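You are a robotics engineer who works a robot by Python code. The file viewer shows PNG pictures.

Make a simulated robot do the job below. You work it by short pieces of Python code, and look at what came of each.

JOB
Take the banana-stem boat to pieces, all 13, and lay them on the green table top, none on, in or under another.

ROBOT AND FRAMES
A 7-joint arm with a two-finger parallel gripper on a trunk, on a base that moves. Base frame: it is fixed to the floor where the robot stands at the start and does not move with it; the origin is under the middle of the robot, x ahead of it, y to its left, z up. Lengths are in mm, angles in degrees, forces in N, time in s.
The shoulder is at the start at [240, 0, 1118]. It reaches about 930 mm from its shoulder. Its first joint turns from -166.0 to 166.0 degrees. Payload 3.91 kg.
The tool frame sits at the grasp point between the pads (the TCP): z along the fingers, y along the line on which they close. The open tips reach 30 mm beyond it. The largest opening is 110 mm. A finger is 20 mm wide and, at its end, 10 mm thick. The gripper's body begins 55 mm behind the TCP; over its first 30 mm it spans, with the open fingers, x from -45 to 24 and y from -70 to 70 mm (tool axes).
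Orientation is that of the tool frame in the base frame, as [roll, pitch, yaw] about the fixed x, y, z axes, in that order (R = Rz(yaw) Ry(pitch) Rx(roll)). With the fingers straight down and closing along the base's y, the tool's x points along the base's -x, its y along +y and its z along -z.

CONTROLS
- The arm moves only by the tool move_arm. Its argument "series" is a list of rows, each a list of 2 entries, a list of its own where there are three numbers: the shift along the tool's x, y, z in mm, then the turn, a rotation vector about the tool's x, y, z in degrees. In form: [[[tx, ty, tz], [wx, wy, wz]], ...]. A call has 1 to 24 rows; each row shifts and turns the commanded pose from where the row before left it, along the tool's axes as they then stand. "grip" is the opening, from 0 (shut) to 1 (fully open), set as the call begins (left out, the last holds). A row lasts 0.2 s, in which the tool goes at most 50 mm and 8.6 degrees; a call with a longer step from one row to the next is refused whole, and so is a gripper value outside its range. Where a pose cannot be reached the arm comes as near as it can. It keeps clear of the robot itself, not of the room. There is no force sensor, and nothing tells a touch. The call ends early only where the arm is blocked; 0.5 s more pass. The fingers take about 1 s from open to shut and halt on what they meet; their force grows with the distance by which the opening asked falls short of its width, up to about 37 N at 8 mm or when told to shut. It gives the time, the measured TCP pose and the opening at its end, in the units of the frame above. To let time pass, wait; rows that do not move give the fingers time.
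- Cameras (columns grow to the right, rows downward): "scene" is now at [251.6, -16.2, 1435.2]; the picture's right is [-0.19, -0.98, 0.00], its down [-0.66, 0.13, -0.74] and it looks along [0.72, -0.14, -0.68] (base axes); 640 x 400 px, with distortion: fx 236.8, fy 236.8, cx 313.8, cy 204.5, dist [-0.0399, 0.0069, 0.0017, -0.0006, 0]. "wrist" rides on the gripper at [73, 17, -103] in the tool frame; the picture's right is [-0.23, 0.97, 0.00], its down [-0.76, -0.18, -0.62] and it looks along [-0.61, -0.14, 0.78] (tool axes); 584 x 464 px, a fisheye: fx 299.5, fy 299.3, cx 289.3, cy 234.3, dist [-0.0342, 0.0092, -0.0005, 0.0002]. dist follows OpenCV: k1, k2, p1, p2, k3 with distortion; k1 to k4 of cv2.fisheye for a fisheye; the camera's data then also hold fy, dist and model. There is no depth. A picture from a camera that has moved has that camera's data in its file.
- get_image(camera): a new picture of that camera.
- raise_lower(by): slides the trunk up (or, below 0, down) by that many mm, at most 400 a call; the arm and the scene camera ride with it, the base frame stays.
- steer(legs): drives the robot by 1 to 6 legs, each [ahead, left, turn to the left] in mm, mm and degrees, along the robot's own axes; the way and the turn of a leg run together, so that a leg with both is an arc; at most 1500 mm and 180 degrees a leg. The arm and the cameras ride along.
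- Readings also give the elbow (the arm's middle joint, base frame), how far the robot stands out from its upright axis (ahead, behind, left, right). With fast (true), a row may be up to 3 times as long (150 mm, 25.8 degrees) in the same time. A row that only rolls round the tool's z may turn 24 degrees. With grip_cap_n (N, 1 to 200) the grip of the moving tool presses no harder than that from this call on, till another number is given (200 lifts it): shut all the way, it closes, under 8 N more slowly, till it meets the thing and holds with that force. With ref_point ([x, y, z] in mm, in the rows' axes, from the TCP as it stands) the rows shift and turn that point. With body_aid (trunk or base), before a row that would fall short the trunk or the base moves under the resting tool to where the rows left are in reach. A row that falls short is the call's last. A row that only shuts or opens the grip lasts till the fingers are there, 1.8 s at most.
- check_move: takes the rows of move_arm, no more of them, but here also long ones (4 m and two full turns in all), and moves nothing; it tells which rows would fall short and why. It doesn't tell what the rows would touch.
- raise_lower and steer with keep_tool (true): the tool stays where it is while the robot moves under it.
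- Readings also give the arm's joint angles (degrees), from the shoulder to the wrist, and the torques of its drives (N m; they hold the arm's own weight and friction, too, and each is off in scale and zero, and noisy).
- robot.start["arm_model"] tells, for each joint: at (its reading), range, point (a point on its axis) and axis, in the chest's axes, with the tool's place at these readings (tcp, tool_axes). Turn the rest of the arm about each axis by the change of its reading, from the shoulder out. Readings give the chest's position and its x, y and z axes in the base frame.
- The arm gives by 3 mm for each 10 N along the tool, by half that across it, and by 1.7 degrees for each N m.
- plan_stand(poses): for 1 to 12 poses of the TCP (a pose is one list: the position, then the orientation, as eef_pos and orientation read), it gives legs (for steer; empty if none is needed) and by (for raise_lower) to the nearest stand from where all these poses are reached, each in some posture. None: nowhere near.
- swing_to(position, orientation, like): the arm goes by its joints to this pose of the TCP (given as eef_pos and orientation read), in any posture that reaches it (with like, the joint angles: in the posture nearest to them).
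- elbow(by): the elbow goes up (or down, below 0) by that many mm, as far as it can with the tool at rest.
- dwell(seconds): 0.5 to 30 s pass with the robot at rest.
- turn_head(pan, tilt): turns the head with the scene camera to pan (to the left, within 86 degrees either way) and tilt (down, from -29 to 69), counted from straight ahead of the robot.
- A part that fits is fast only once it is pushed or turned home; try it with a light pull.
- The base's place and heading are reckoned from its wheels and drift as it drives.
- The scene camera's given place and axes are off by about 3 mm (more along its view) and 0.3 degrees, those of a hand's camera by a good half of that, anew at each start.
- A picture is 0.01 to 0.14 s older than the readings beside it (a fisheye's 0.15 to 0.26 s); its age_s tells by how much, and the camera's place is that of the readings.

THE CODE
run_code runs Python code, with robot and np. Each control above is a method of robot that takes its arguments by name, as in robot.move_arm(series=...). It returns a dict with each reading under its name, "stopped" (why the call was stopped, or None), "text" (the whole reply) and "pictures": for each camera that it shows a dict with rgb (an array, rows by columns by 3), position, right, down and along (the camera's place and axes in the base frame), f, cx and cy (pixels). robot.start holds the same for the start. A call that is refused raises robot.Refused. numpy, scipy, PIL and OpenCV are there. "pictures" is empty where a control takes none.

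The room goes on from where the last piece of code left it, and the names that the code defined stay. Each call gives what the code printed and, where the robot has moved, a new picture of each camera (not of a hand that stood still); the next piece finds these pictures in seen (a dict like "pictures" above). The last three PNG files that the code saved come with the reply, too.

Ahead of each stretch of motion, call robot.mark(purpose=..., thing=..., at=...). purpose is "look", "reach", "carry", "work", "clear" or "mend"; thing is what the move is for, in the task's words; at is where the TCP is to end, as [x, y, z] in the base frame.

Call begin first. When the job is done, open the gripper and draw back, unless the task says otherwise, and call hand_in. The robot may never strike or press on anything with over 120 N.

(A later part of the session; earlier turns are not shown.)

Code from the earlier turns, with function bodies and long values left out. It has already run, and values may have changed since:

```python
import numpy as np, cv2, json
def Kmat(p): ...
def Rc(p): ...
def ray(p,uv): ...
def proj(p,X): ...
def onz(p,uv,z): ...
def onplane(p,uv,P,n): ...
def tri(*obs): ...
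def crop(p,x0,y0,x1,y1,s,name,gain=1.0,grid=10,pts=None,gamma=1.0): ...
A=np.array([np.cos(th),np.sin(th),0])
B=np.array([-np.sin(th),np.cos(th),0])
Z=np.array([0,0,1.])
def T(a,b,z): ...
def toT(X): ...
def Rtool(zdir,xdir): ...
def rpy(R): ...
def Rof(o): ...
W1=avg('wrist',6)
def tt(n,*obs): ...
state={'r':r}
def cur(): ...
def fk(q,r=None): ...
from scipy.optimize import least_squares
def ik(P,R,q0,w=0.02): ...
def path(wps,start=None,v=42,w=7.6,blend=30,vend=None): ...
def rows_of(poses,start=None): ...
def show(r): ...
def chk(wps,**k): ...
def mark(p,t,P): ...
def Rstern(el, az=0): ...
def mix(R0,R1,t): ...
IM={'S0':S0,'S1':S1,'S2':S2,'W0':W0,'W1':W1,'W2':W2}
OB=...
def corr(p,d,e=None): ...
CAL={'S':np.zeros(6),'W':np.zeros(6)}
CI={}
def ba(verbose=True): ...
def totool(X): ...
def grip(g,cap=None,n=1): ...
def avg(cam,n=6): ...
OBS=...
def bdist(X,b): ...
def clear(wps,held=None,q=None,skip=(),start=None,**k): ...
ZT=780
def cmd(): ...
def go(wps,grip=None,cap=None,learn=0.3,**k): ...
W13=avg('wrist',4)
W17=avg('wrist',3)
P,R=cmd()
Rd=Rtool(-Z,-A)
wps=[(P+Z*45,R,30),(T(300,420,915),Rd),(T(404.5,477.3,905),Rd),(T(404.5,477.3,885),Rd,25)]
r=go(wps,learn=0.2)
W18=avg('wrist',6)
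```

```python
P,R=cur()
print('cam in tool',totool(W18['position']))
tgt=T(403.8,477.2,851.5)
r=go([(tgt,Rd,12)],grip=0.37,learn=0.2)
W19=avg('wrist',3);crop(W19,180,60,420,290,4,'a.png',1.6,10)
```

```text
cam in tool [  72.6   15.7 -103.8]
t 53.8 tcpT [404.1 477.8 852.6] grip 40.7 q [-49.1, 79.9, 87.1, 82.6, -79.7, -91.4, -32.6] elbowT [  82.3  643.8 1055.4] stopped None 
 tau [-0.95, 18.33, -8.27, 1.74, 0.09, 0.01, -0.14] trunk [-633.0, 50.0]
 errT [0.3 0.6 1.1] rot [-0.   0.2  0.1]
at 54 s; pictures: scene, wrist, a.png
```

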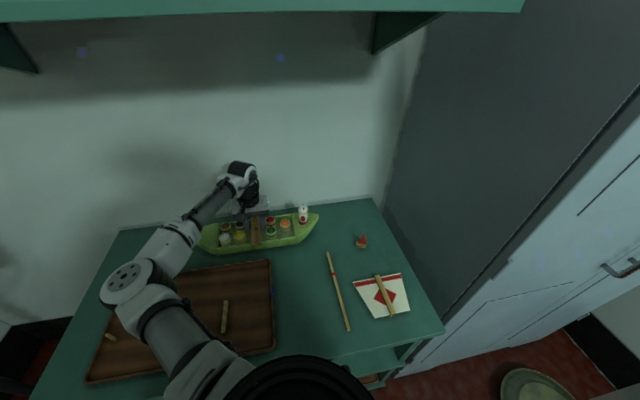

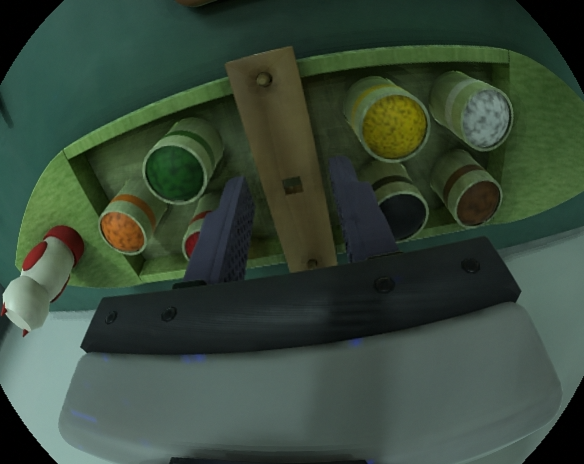

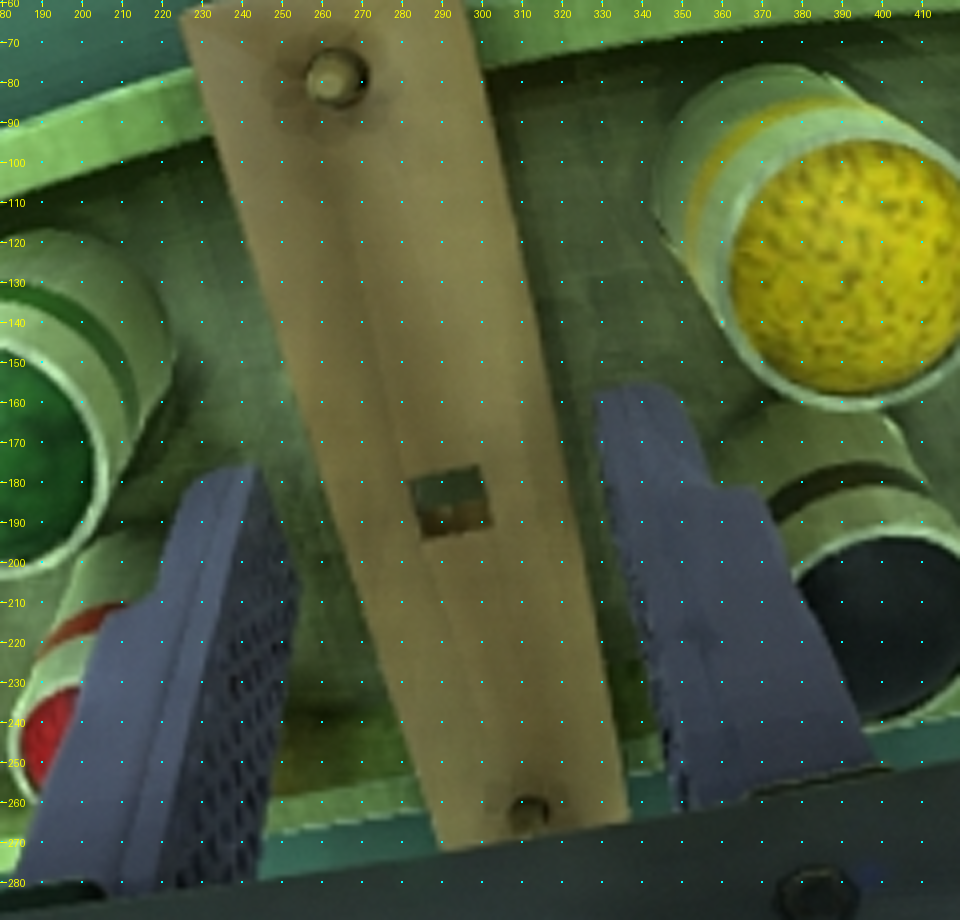

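```python
r=grip(0,25)
P,R=cmd()
mark('work','thwart',P+Z*30)
r=go([(P+Z*30,R,10)],learn=0.1)
W20=avg('wrist',3);crop(W20,130,20,450,290,4,'a.png',1.6,10)
S20=avg('scene',4);crop(S20,180,165,325,262,8,'c.png',1.6,10)
```

```text
t 55.0 tcpT [403.9 477.6 852.6] grip 29.2 q [-49.1, 79.9, 87.1, 82.7, -79.6, -91.4, -32.8] elbowT [  82.3  643.8 1055.4] stopped None 
 tau [-0.43, 17.78, -8.58, 1.54, 0.0, -0.1, -0.06] trunk [-633.0, 50.0]
t 56.5 tcpT [403.8 477.8 880.6] grip 29.2 q [-49.2, 82.1, 85.6, 83.3, -81.7, -93.3, -33.1] elbowT [  82.2  645.4 1072.7] stopped None 
 tau [-0.15, 18.43, -9.02, 0.89, 0.06, -0.1, -0.1] trunk [-633.0, 50.0]
 errT [-0.   0.4 -1.1] rot [-0.   0.1  0.1]
at 56 s; pictures: scene, wrist, a.png, c.png
```

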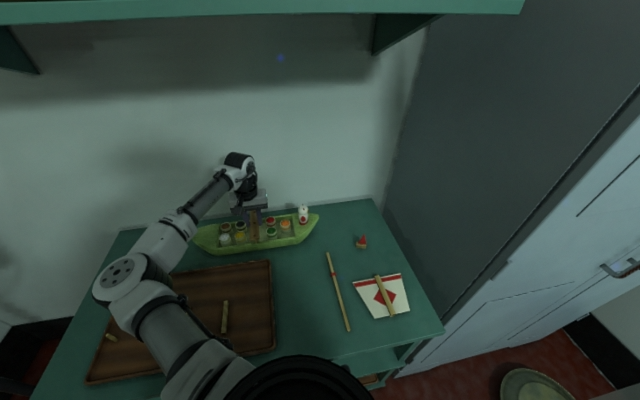

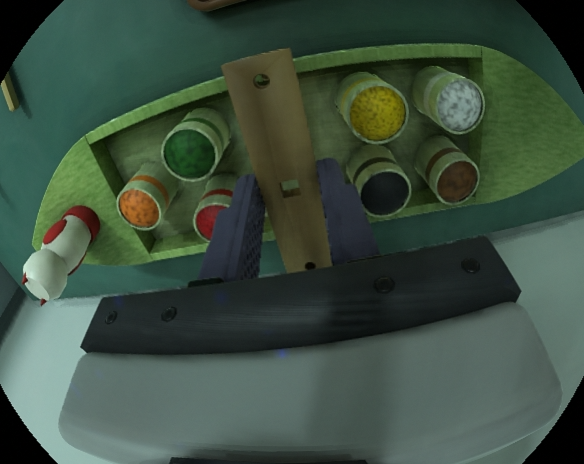

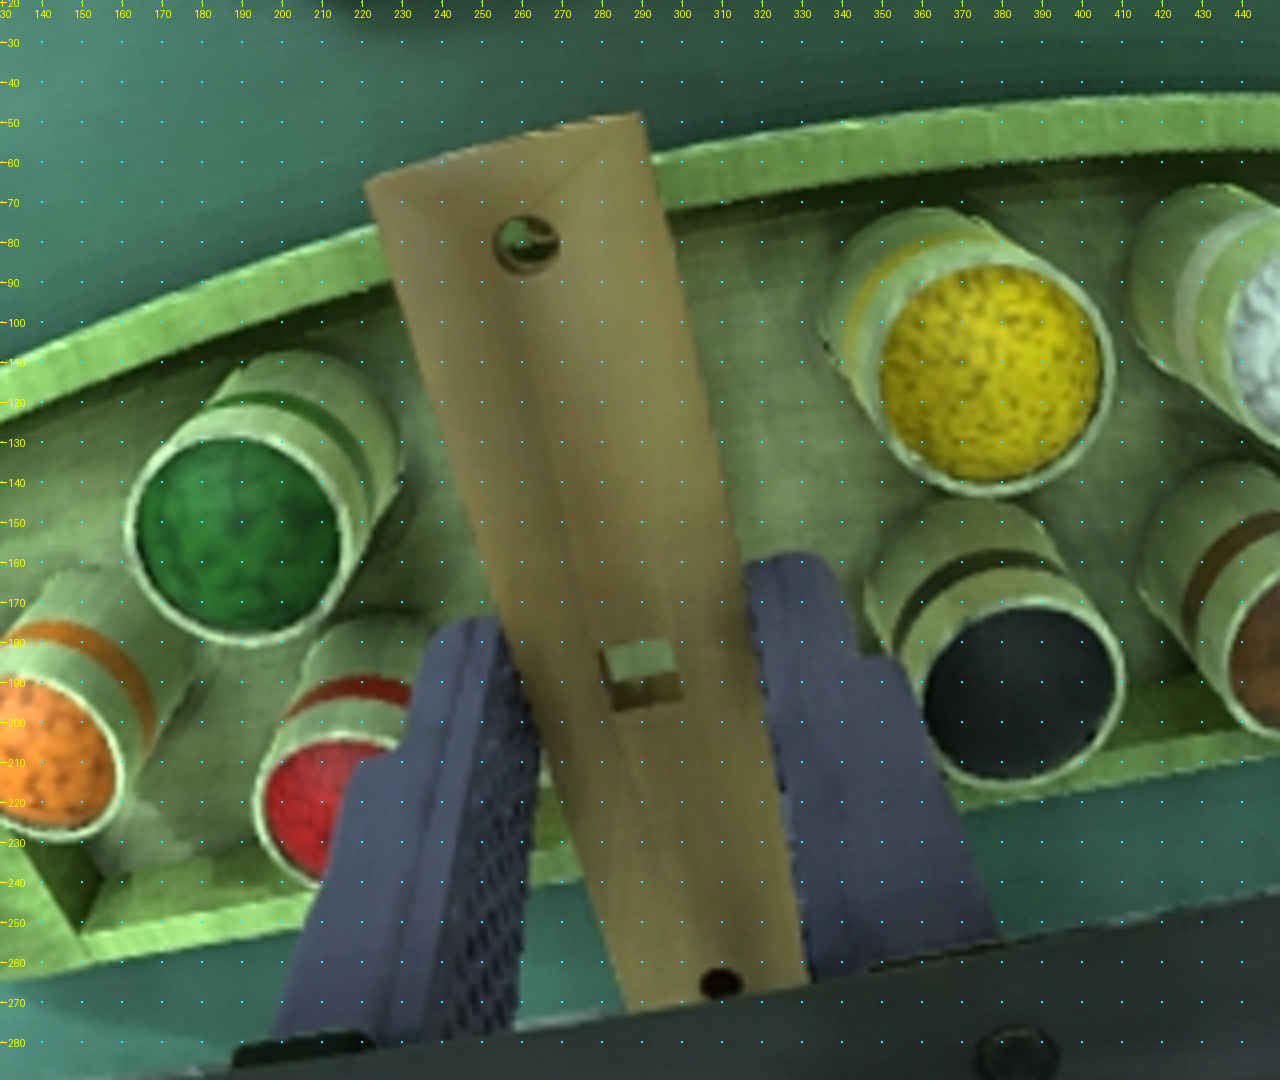

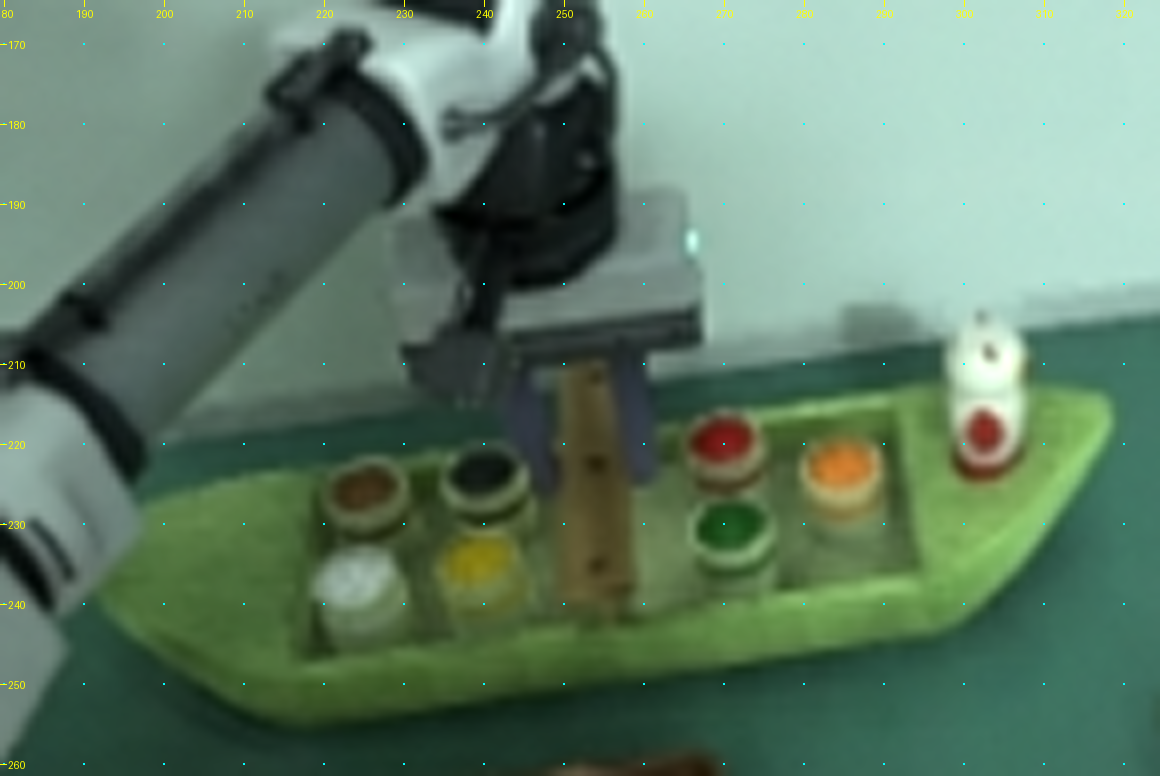

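```python
P,R=cmd()
held=[[x,y,31] for x in (-67,0,67) for y in(-15,15)]
wps=[(T(350,470,900),Rd),(T(107,308,860),Rd),(T(107,308,810.6),Rd,18)]
clear(wps,held=held,start=cmd())
mark('carry','thwart',wps[-1][0])
r=go(wps,learn=0.15)
W21=avg('wrist',3);crop(W21,130,20,450,290,3,'a.png',1.6,10)
S21=avg('scene',4);crop(S21,180,165,325,262,8,'c.png',1.6,10)
```

```text
13 rows; q end [-57.  72. 104. 140. -68. -95. -84.] near: {('held', 'hull'): (10, 0), ('held', 'table'): (0, 12), ('held', 'mastL'): (33, 11)}
t 59.3 tcpT [107.  307.8 812.4] grip 29.2 q [-56.6, 72.0, 103.8, 140.1, -68.0, -95.1, -84.2] elbowT [ 36.3 663.2 998.6] stopped None 
 tau [-0.99, 10.08, -4.94, 2.1, 0.19, 0.03, -0.04] trunk [-633.0, 50.0]
 errT [ 0.  -0.2  1.8] rot [-0.   0.1  0.1]
at 59 s; pictures: scene, wrist, a.png, c.png
```

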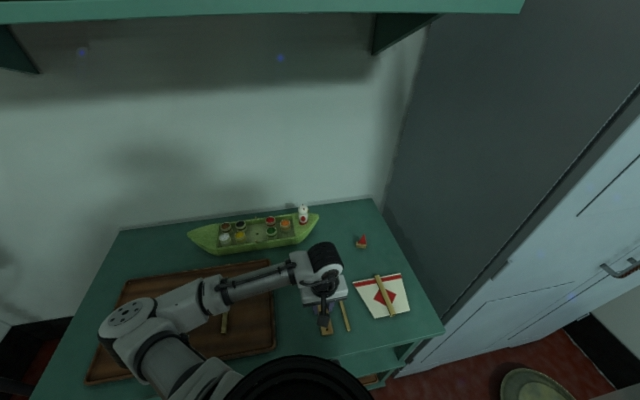

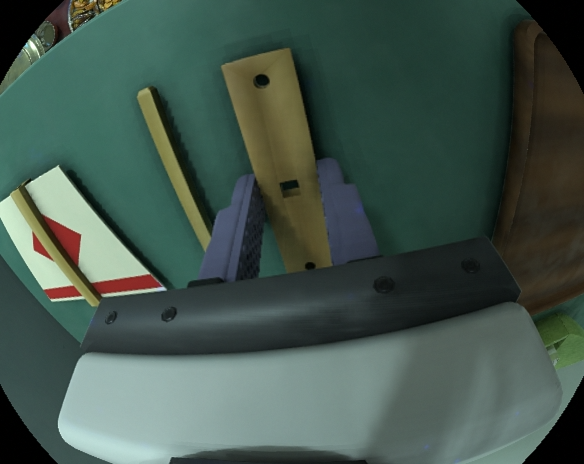

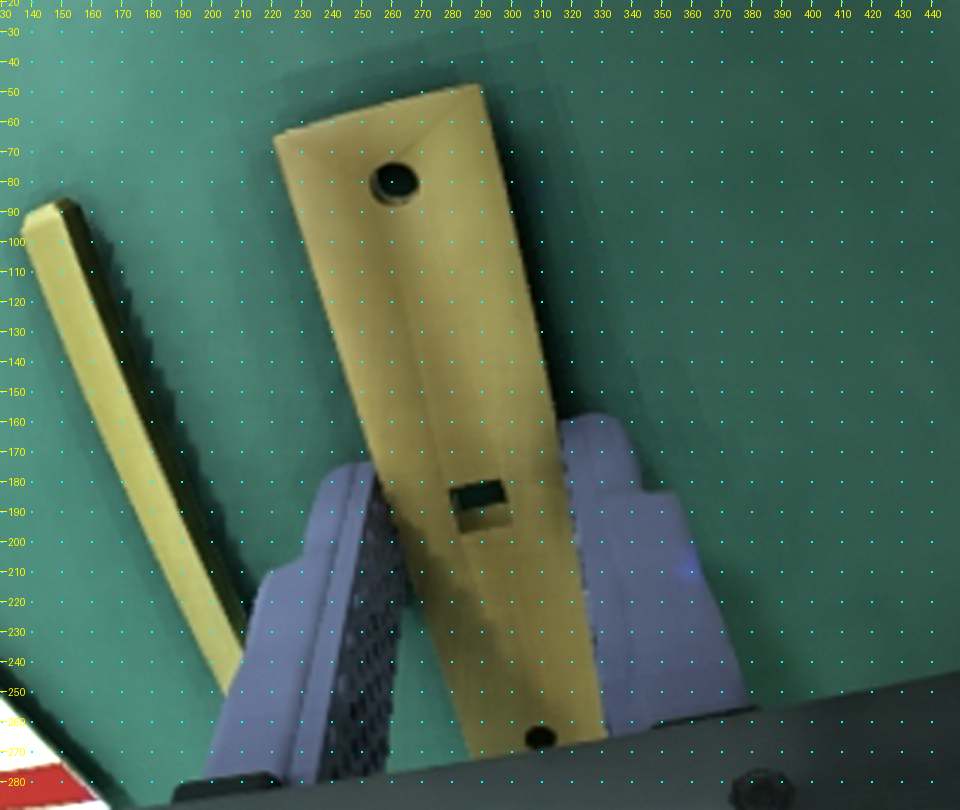

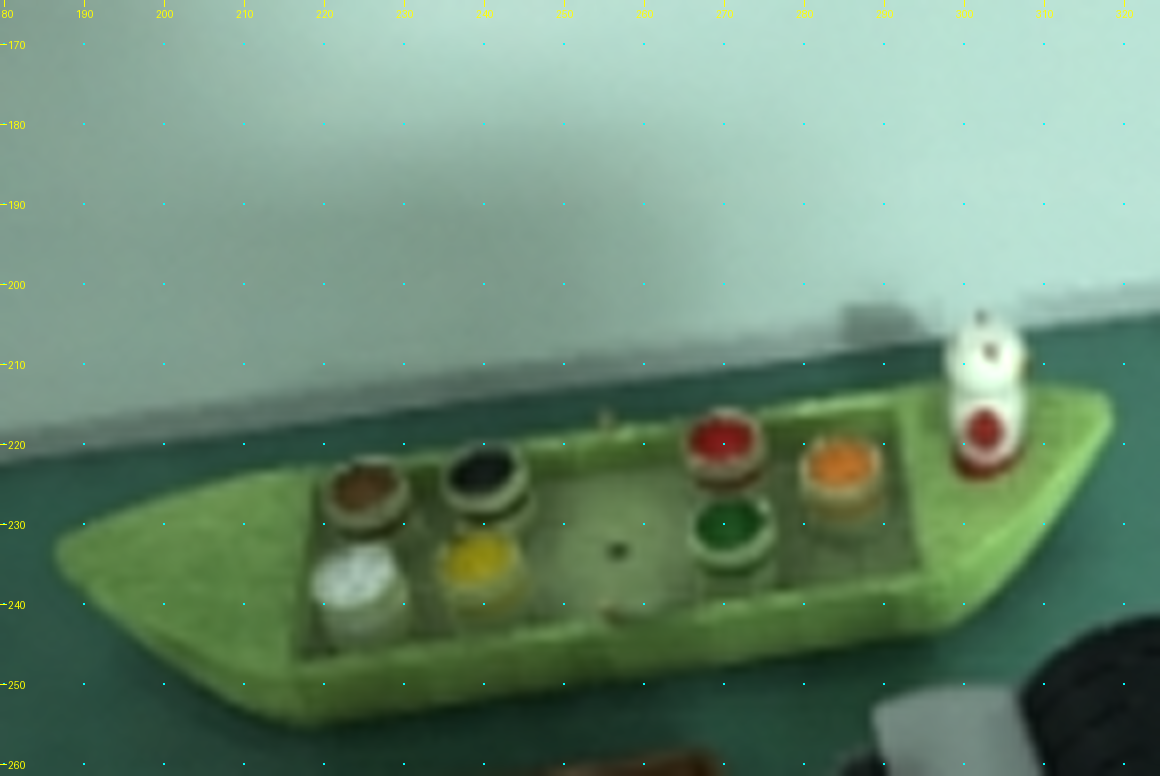

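```python
def axd(c,uv,a,b):
    d=ray(c,uv);o=toT(c['position']);d=np.array([d@A,d@B,d[2]])
    t=((a-o[0])*d[0]+(b-o[1])*d[1])/(d[0]**2+d[1]**2);X=o+t*d
    return np.array([np.sign((X[0]-a)*d[1]-(X[1]-b)*d[0])*np.hypot(X[0]-a,X[1]-b),X[2]])
c=CI['W18']
for n,uv in [('base L',(63,210)),('base R',(93,233)),('base R2',(98,226)),('body R',(86,244)),('body L',(41.5,241)),('head L',(32,246.5)),('head L',(23.5,258)),('head R',(66.5,274)),('head R',(58,289.5)),('wing L',(50,223)),('wing R',(78,260))]:
    print(n,axd(c,uv,403.6,311.5))
print(tri((c,(22,276)),(CI['W13'],(308.5,132)),(CI['S1'],(303,208.3)))[0].round(1))
tt('earN',(c,(22,276)),(CI['W13'],(308.5,132)),(CI['S1'],(303,208.3)))
tt('earF',(c,(40,297.3)),(CI['S1'],(302.2,204)))
for z in (825,830): print('base front/back pt',toT(onz(c,[(80,199),(92,203),(100,219)],z)))
c=CI['W13']
for n,uv in [('head R',(317,145)),('neck',(314,158)),('body R',(318,172)),('base R',(320.5,188))]: print(n,axd(c,uv,403.6,311.5))
print(toT(onplane(c,(312,196),T(0,311.5+14,0),B)),toT(onplane(c,(312,186),T(0,311.5+14,0),B)),toT(onplane(c,(306,161),T(0,311.5+12,0),B)))
c=CI['S1']
for uv in [(297.7,210),(307.5,210),(298,218),(307.5,217),(298.5,222),(307,222)]: print(toT(onplane(c,uv,T(403.6,0,0),A)))
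crop(S21,290,195,322,232,26,'a.png',1.2,5)
crop(W1,305,20,345,60,15,'b.png',1.8,10)
```

```text
base L [ 16.4 841.7]
base R [-15.1 837.2]
base R2 [-15.2 828.1]
body R [-15.4 850.2]
body L [ 14.2 875.8]
head L [ 17.3 885. ]
head L [ 17.3 896.4]
head R [-15.2 882.3]
head R [-15.6 896.7]
wing L [ 17.7 859.5]
wing R [-17.  866.6]
[1015.2 -237.9  907.3]
earN [392.2 311.5 907.3] [array([ 1. , -1.1]), array([ 0.5, -0.3]), array([ 0.1, -0.3])]
earF [411.4 311.4 908.4] [array([-0. , -0.6]), array([-0. , -0.1])]
base front/back pt [[390.8 313.  825. ]
 [397.7 323.2 825. ]
 [413.3 321.5 825. ]]
base front/back pt [[389.  318.6 830. ]
 [395.7 328.4 830. ]
 [410.8 326.8 830. ]]
head R [ 17.4 888.5]
neck [ 10.7 872. ]
body R [ 12.  851.9]
base R [ 11.1 828.1]
[404.8 325.5 827.2] [402.1 325.5 841.5] [402.8 323.5 875.7]
[403.6 328.4 890.6]
[403.6 295.2 884.6]
[403.6 329.  852.4]
[403.6 295.7 850.9]
[403.6 328.1 832.1]
[403.6 297.9 826.1]
at 59 s; pictures: a.png, b.png
```

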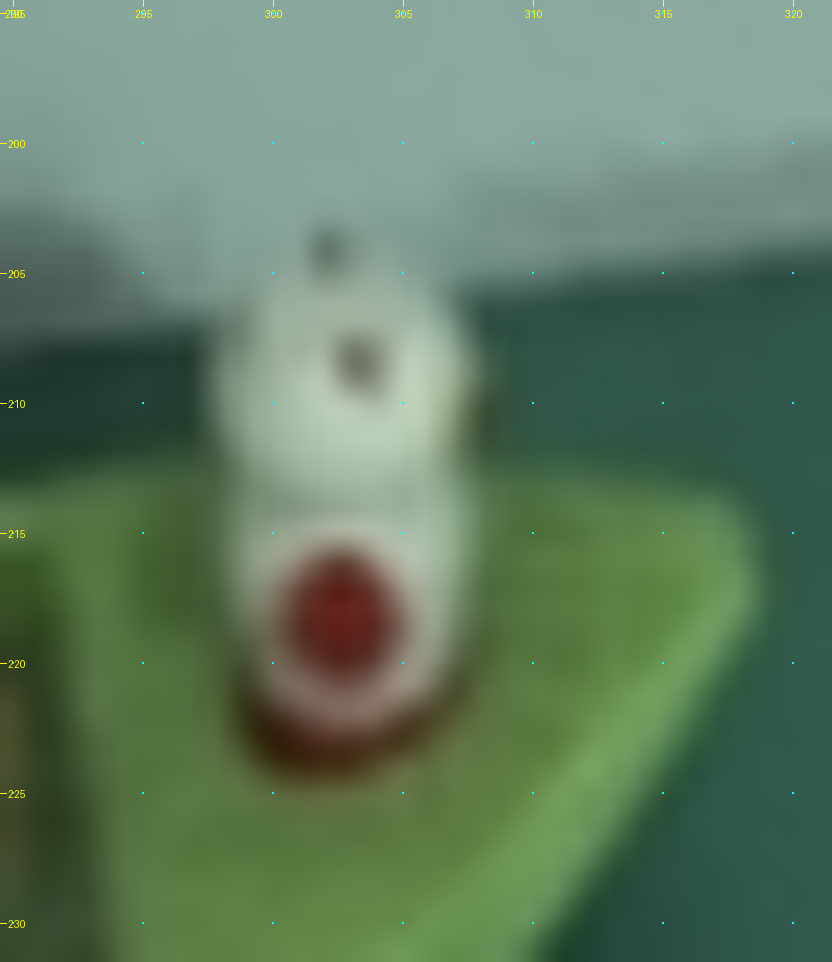

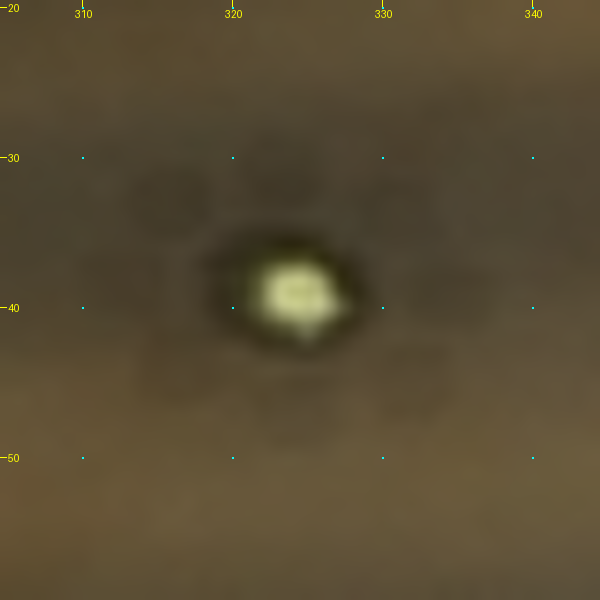

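```python
mark('clear','thwart',T(107,308,850))
r=grip(0.40)
OBS['thwartL']=((38,176),(292,324),(ZT,788))
OBS['hull']=((343,465),(255,700),(775,842))
OBS['bird']=((385,421),(292,329),(825,908))
Ro=Rtool(A-Z,-A-Z)
P,R=cmd()
Go=T(403,311.8,858)-16*Ro[:,2]
wps=[(P+Z*45,R,30),(T(260,312,925),mix(R,Ro,.7)),(Go-65*Ro[:,2],Ro),(Go-45*Ro[:,2],Ro,25)]
clear(wps+[(Go,Ro)],start=cmd());chk(wps+[(Go,Ro)],start=cmd())
```

```text
t 60.1 tcpT [107.9 307.8 811.5] grip 43.9 q [-56.6, 72.0, 104.0, 140.0, -67.8, -95.0, -84.2] elbowT [ 39.9 662.6 997.9] stopped None 
 tau [-0.36, 11.1, -6.56, 3.73, 0.02, -0.01, -0.1] trunk [-633.0, 50.0]
11 rows; q end [-48.  78.  98. 116. -32. -74. -76.] near: {('hand', 'bird'): (26, 10)}
11 rows
every row is in reach
3 [173.  309.7 885.7] [-54.  78.  92. 140. -67. -96. -83.] 0.0 elb [  58.  662. 1041.] wr [ 125.  310. 1085.]
7 [327.3 311.8 916.8] [-51.  81.  94. 128. -40. -83. -78.] 0.0 elb [  72.  654. 1058.] wr [ 190.  312. 1069.]
10 [391.7 311.8 869.3] [-48.  78.  98. 116. -32. -74. -76.] 0.0 elb [  84.  634. 1035.] wr [ 247.  312. 1014.]
at 60 s; pictures: scene, wrist
```

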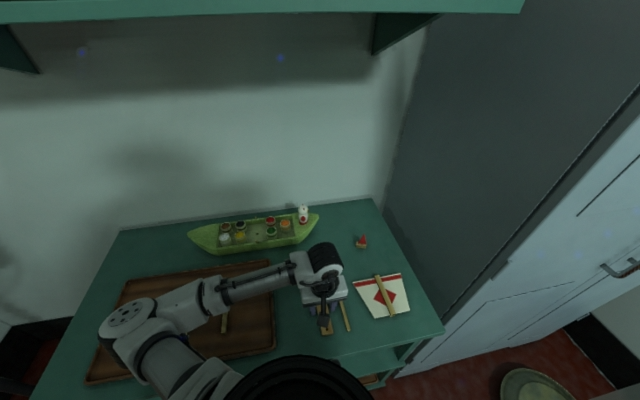

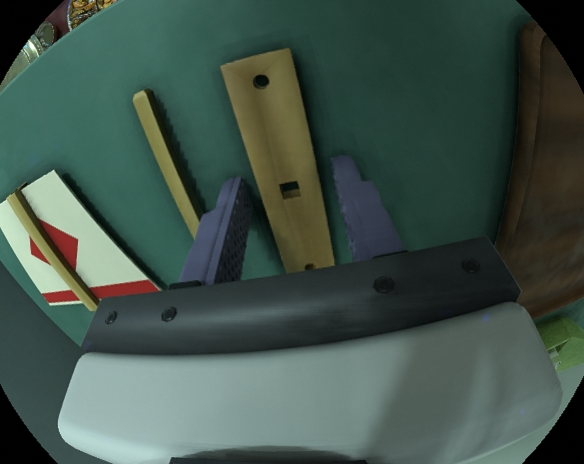

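```python
mark('reach','bird figurehead',Go)
r=go(wps,grip=0.46,learn=0.2)
W22=avg('wrist',4);c=corr(W22,CAL['W'])
pts=[T(403,311.8+j*16,z) for j in(-1,1) for z in (828,858,885)]
crop(W22,190,110,410,290,5,'a.png',1.4,10,pts=proj(c,pts))
```

```text
t 62.7 tcpT [360.5 309.3 898.1] grip 51.0 q [-49.5, 78.8, 96.1, 122.6, -33.6, -79.0, -77.2] elbowT [  80.9  644.1 1045.1] stopped None 
 tau [-0.84, 12.9, -8.81, 2.08, 1.03, 0.2, -0.14] trunk [-633.0, 50.0]
 errT [ 0.7 -2.5 -3. ] rot [-0.2 -0.2 -0. ]
at 63 s; pictures: scene, wrist, a.png
```

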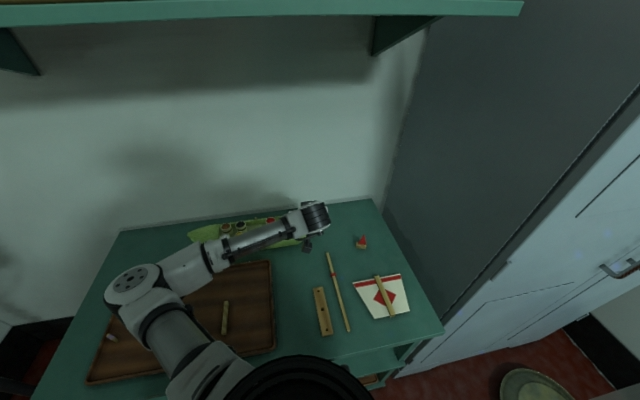

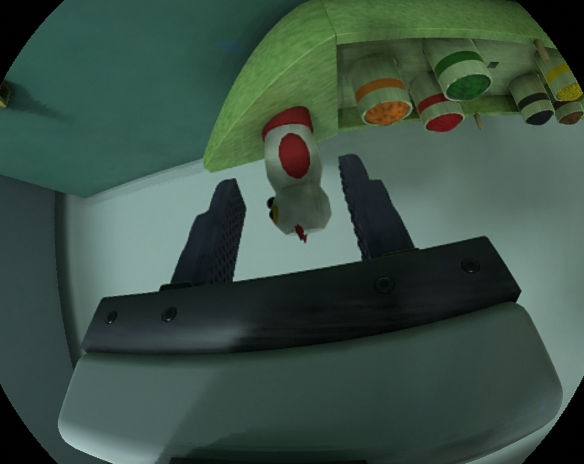

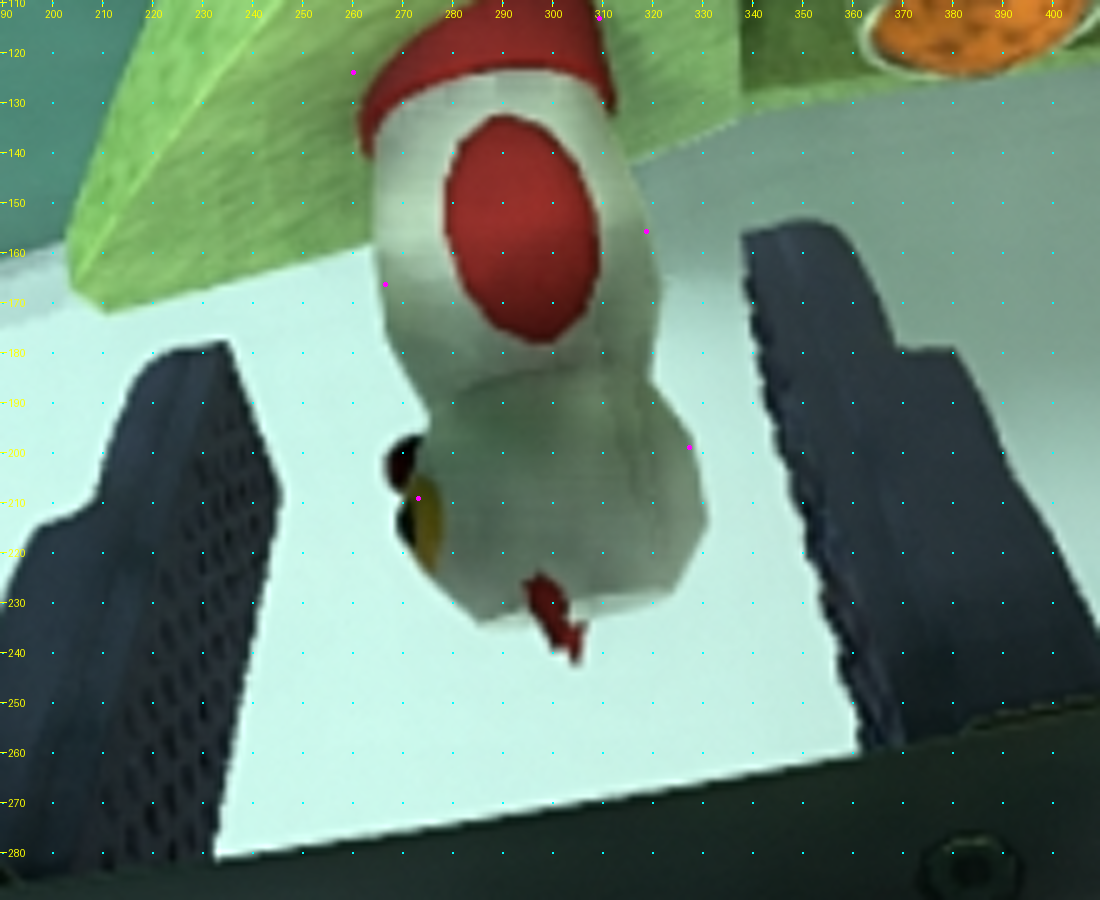

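```python
r=go([(Go+B*1.2+Z*1.2,Ro,20)],learn=0.3)
W23=avg('wrist',4);c=corr(W23,CAL['W'])
crop(W23,190,80,410,290,5,'a.png',1.4,10,pts=proj(c,pts))
```

```text
t 63.8 tcpT [390.4 311.2 872.4] grip 51.0 q [-47.9, 77.5, 97.8, 116.0, -31.9, -74.1, -75.6] elbowT [  83.9  633.2 1030.8] stopped None 
 tau [-0.89, 12.2, -6.39, 0.32, 0.58, -0.12, -0.04] trunk [-633.0, 50.0]
 errT [-1.3 -1.8  1.9] rot [ 0.1 -0.3  0. ]
at 64 s; pictures: scene, wrist, a.png
```

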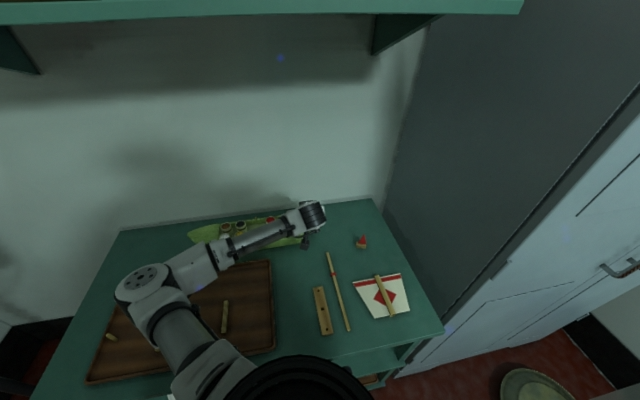

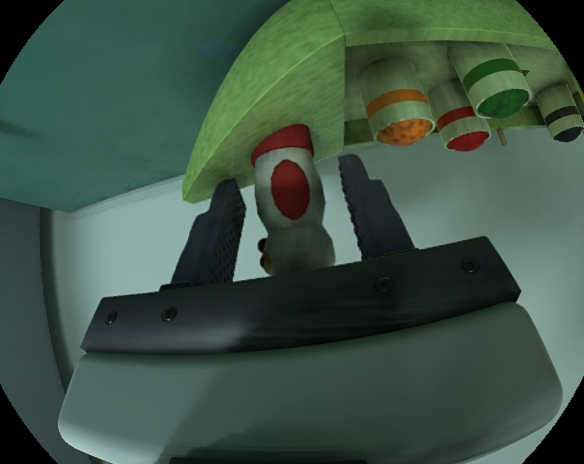

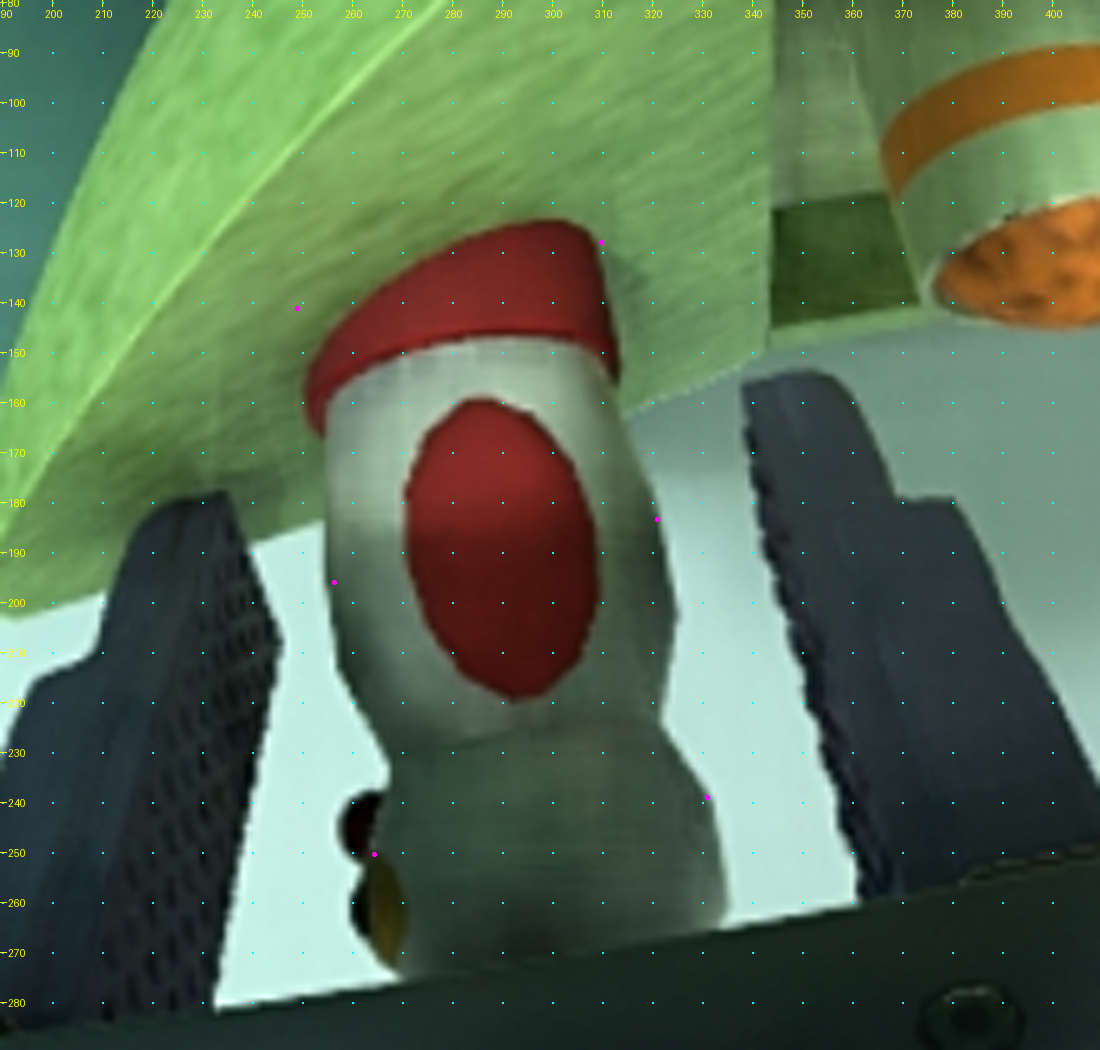

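```python
r=grip(0,25)
W24=avg('wrist',3);crop(W24,190,80,410,290,4,'a.png',1.4,10)
P,R=cmd();Pg=cur()[0]
mark('work','bird figurehead',P+Z*35)
r=go([(P+Z*35,R,10)],learn=0.15)
W25=avg('wrist',4);crop(W25,190,30,410,260,5,'b.png',1.5,10)
```

```text
t 65.2 tcpT [391.  311.5 869.8] grip 31.9 q [-47.9, 77.2, 97.9, 115.9, -31.7, -74.0, -75.6] elbowT [  86.2  634.1 1029.9] stopped None 
 tau [-1.29, 12.91, -7.77, 1.81, 0.58, 0.06, -0.12] trunk [-633.0, 50.0]
t 66.5 tcpT [389.5 313.3 906.7] grip 31.9 q [-48.1, 80.2, 94.2, 117.6, -36.3, -76.2, -74.6] elbowT [  86.1  638.1 1048.5] stopped None 
 tau [-0.38, 14.44, -9.69, 2.28, 0.86, 0.21, -0.11] trunk [-633.0, 50.0]
 errT [-1.8  0.9  0.6] rot [0.1 0.1 0.1]
at 67 s; pictures: scene, wrist, a.png, b.png
```

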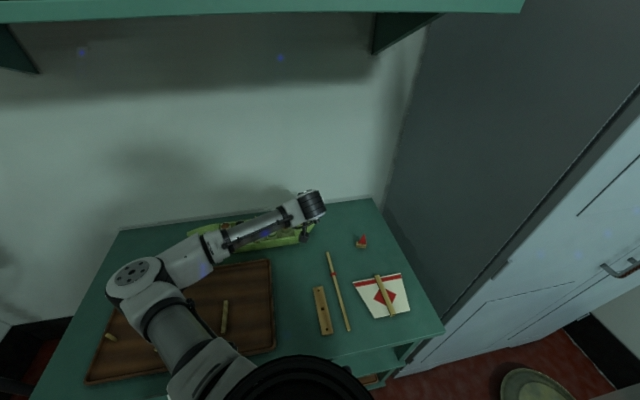

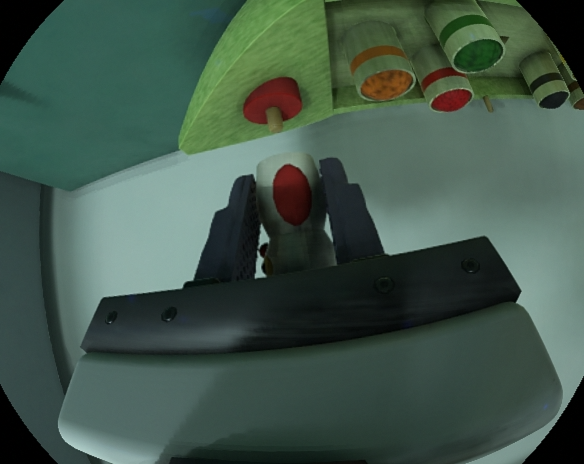

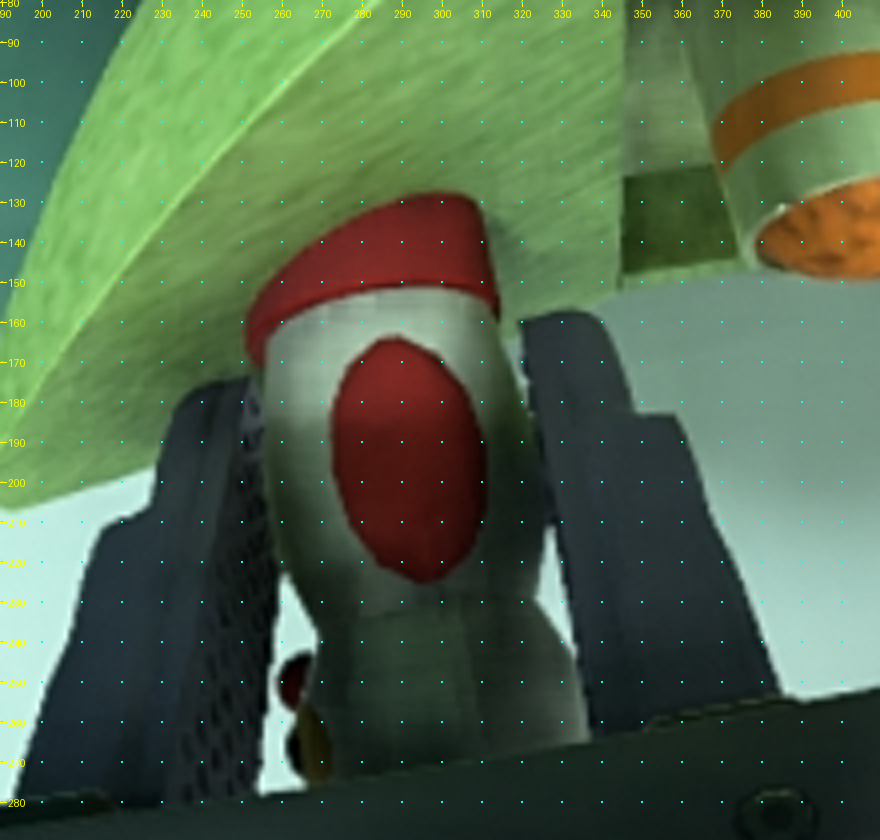

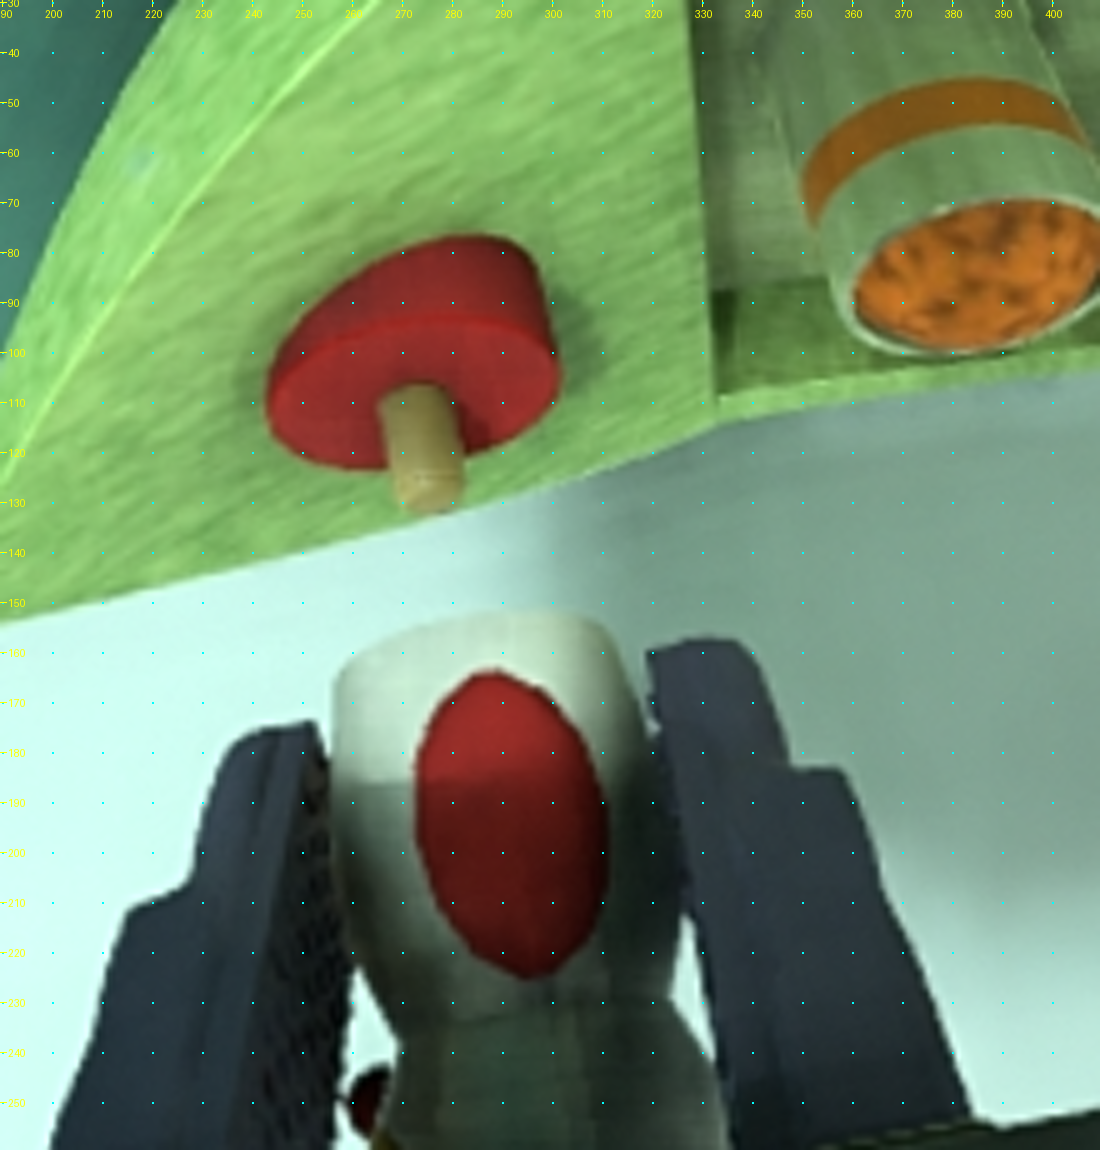

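```python
c24=corr(W24,CAL['W']);c25=corr(W25,CAL['W']);c22=corr(W22,CAL['W'])
tt('plinth top near',(c24,(285,152.3)),(c25,(271,95.3)))
tt('plinth top R',(c24,(314.5,160)),(c25,(301.7,104)))
rim=[(242.5,110),(250,101),(270,95),(290,94),(301.7,104),(297,113),(283,120.5),(263,123),(247,119)]
for z in (839,841,843,845):
    X=toT(onz(c25,rim,z))[:,:2]
    s=least_squares(lambda p:np.hypot(*(X-p[:2]).T)-p[2],[403,312,15]);print(z,s.x,np.abs(s.fun).max().round(2))
P,R=cur()
X=onplane(c25,(285,153.5),T(403-13.5,0,0),A);print('foot near edge',toT(X),'below tcp',P[2]-X[2])
```

```text
plinth top near [402.3 312.5 837.2] [array([-1.5,  0.3]), array([ 1.3, -0.3])]
plinth top R [414.  326.7 840. ] [array([ 0.2, -0. ]), array([-0.2,  0. ])]
839 [414.6 309.7  16.9] 1.17
841 [411.3 310.1  16.5] 1.15
843 [408.  310.5  16.1] 1.12
845 [404.7 310.9  15.8] 1.1
foot near edge [389.5 315.4 878.6] below tcp 28.06890650477635
at 67 s; pictures: none, as the robot has not moved
```

```python
OBS.pop('bird')
OBS['pennant']=((286,308),(110,146),(ZT,850))
P,R=cmd()
wps=[(T(300,215,895),Ro),(T(289,196,850),Ro),(T(289,196,808.5),Ro,16)]
clear(wps,start=cmd());chk(wps,start=cmd())
mark('carry','bird figurehead',wps[-1][0])
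r=go(wps,learn=0.15)
W26=avg('wrist',4);crop(W26,190,80,410,290,4,'a.png',1.5,10)
```

```text
9 rows; q end [-33.  71. 107. 122. -20. -89. -94.] near: {('cam', 'sail'): (6, 8), ('hand', 'pennant'): (29, 8), ('cam', 'table'): (19, 8), ('cam', 'mastL'): (17, 8), ('hand', 'mastL'): (34, 8)}
9 rows
every row is in reach
3 [306.9 221.8 891.7] [-37.  77.  97. 126. -31. -91. -88.] 0.0 elb [ 124.  581. 1031.] wr [ 162.  222. 1037.]
7 [289.  196.  813.6] [-33.  72. 106. 122. -21. -89. -94.] 0.0 elb [125. 556. 992.] wr [144. 196. 959.]
8 [289.  196.  808.5] [-33.  71. 107. 122. -20. -89. -94.] 0.0 elb [124. 555. 990.] wr [144. 196. 953.]
t 68.8 tcpT [288.8 198.  809. ] grip 31.9 q [-33.6, 71.5, 107.2, 122.2, -20.1, -88.5, -94.2] elbowT [124.3 557.3 992.9] stopped None 
 tau [-1.17, 12.89, -7.23, 3.2, 0.48, -0.17, -0.08] trunk [-633.0, 50.0]
 errT [-0.2  2.   0.5] rot [ 0.  -0.1 -0.1]
at 69 s; pictures: scene, wrist, a.png
```

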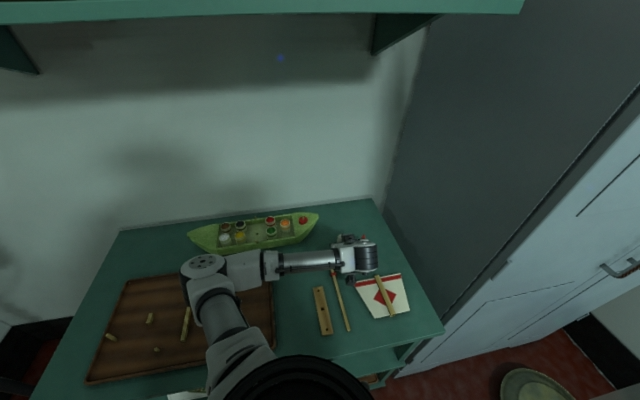

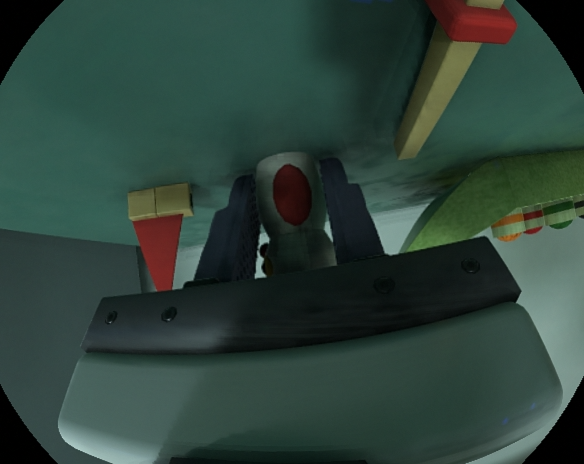

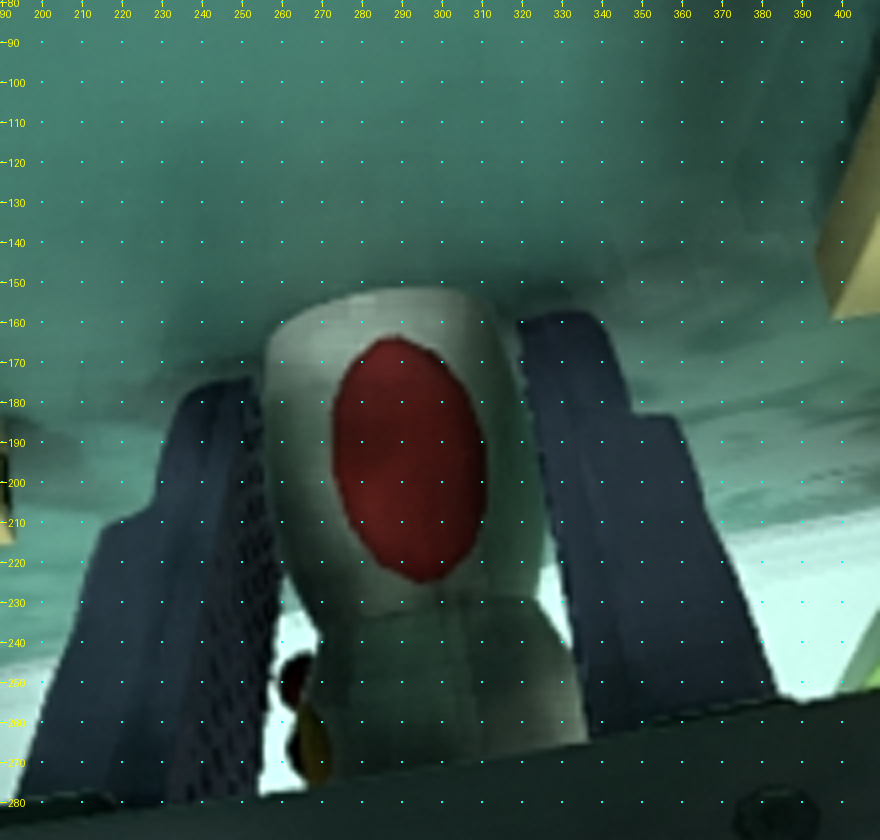

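```python
c=CI['W18']
def rimfit(c,uv,z):
    X=toT(onz(c,uv,z))[:,:2]
    s=least_squares(lambda p:np.hypot(*(X-p[:2]).T)-p[2],np.r_[X.mean(0),16]);return s.x,np.abs(s.fun).max().round(2)
print('yellow',rimfit(c,[(342.3,106),(372,76.3),(402.8,106),(372,137.3),(350,85),(395,127)],838))
print('green',rimfit(c,[(160.3,147),(187,120),(217,148),(190,175),(209,166),(168,129)],838))
for n,uv,ab in [('yellow',(357,67),(378.1,530)),('green',(201,103),(378.3,426.5)),('black',(368,138),(428.2,530)),('red',(224,167),(427.5,425.8))]:
    print(n,[(z,round(float(np.hypot(*(toT(onz(c,uv,z))[:2]-ab))),1)) for z in (795,800,805,810)])
tt('socket',(corr(S21,CAL['S']),(256.7,233.3)),(c22,(493.5,65)),(c25,(506,40)))
CUP={'orange':(403.6,377.4),'green':(378.3,426.5),'red':(427.5,425.8),'yellow':(378.1,530),'black':(428.2,529.9),'white':(378.5,579.9),'brown':(427.6,579.7)}
def fclear(n,yaw,others,op=44):
    y=np.array([-np.sin(np.radians(yaw)),np.cos(np.radians(yaw))]);x=np.array([y[1],-y[0]]);m=99
    for o in others:
        d=np.array(CUP[o])-CUP[n];u=abs(d@x);v=abs(d@y)
        m=min(m,np.hypot(max(u-10,0),max(v-(op/2+10),op/2-v,0))-16)
    return round(m,1)
order=['orange','green','red','yellow','black','white','brown']
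for i,n in enumerate(order): print(n,[(y,fclear(n,y,order[i+1:])) for y in (-45,-35,0,35,45)])
```

```text
yellow (array([378.3, 530.4,  17.2]), np.float64(0.52))
green (array([378.4, 426.1,  17. ]), np.float64(0.63))
yellow [(795, 16.7), (800, 17.3), (805, 18.0), (810, 18.7)]
green [(795, 16.2), (800, 17.2), (805, 18.4), (810, 19.7)]
black [(795, 15.0), (800, 16.9), (805, 18.8), (810, 20.8)]
red [(795, 14.1), (800, 16.5), (805, 19.0), (810, 21.5)]
socket [401.2 477.5 805.3] [array([-0.1,  0.1]), array([1.5, 3.2]), array([-2.2, -3.1])]
orange [(-45, np.float64(4.5)), (-35, np.float64(5.4)), (0, np.float64(5.5)), (35, np.float64(6.7)), (45, np.float64(5.7))]
green [(-45, np.float64(9.4)), (-35, np.float64(14.7)), (0, np.float64(28.6)), (35, np.float64(13.9)), (45, np.float64(8.5))]
red [(-45, np.float64(59.9)), (-35, np.float64(56.8)), (0, np.float64(56.1)), (35, np.float64(57.0)), (45, np.float64(60.2))]
yellow [(-45, np.float64(9.3)), (-35, np.float64(4.4)), (0, np.float64(1.9)), (35, np.float64(4.8)), (45, np.float64(9.6))]
black [(-45, np.float64(9.8)), (-35, np.float64(4.8)), (0, np.float64(1.8)), (35, np.float64(4.3)), (45, np.float64(9.1))]
white [(-45, np.float64(9.0)), (-35, np.float64(14.3)), (0, np.float64(28.8)), (35, np.float64(14.1)), (45, np.float64(8.7))]
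brown [(-45, 99), (-35, 99), (0, 99), (35, 99), (45, 99)]
at 69 s; pictures: none, as the robot has not moved
```

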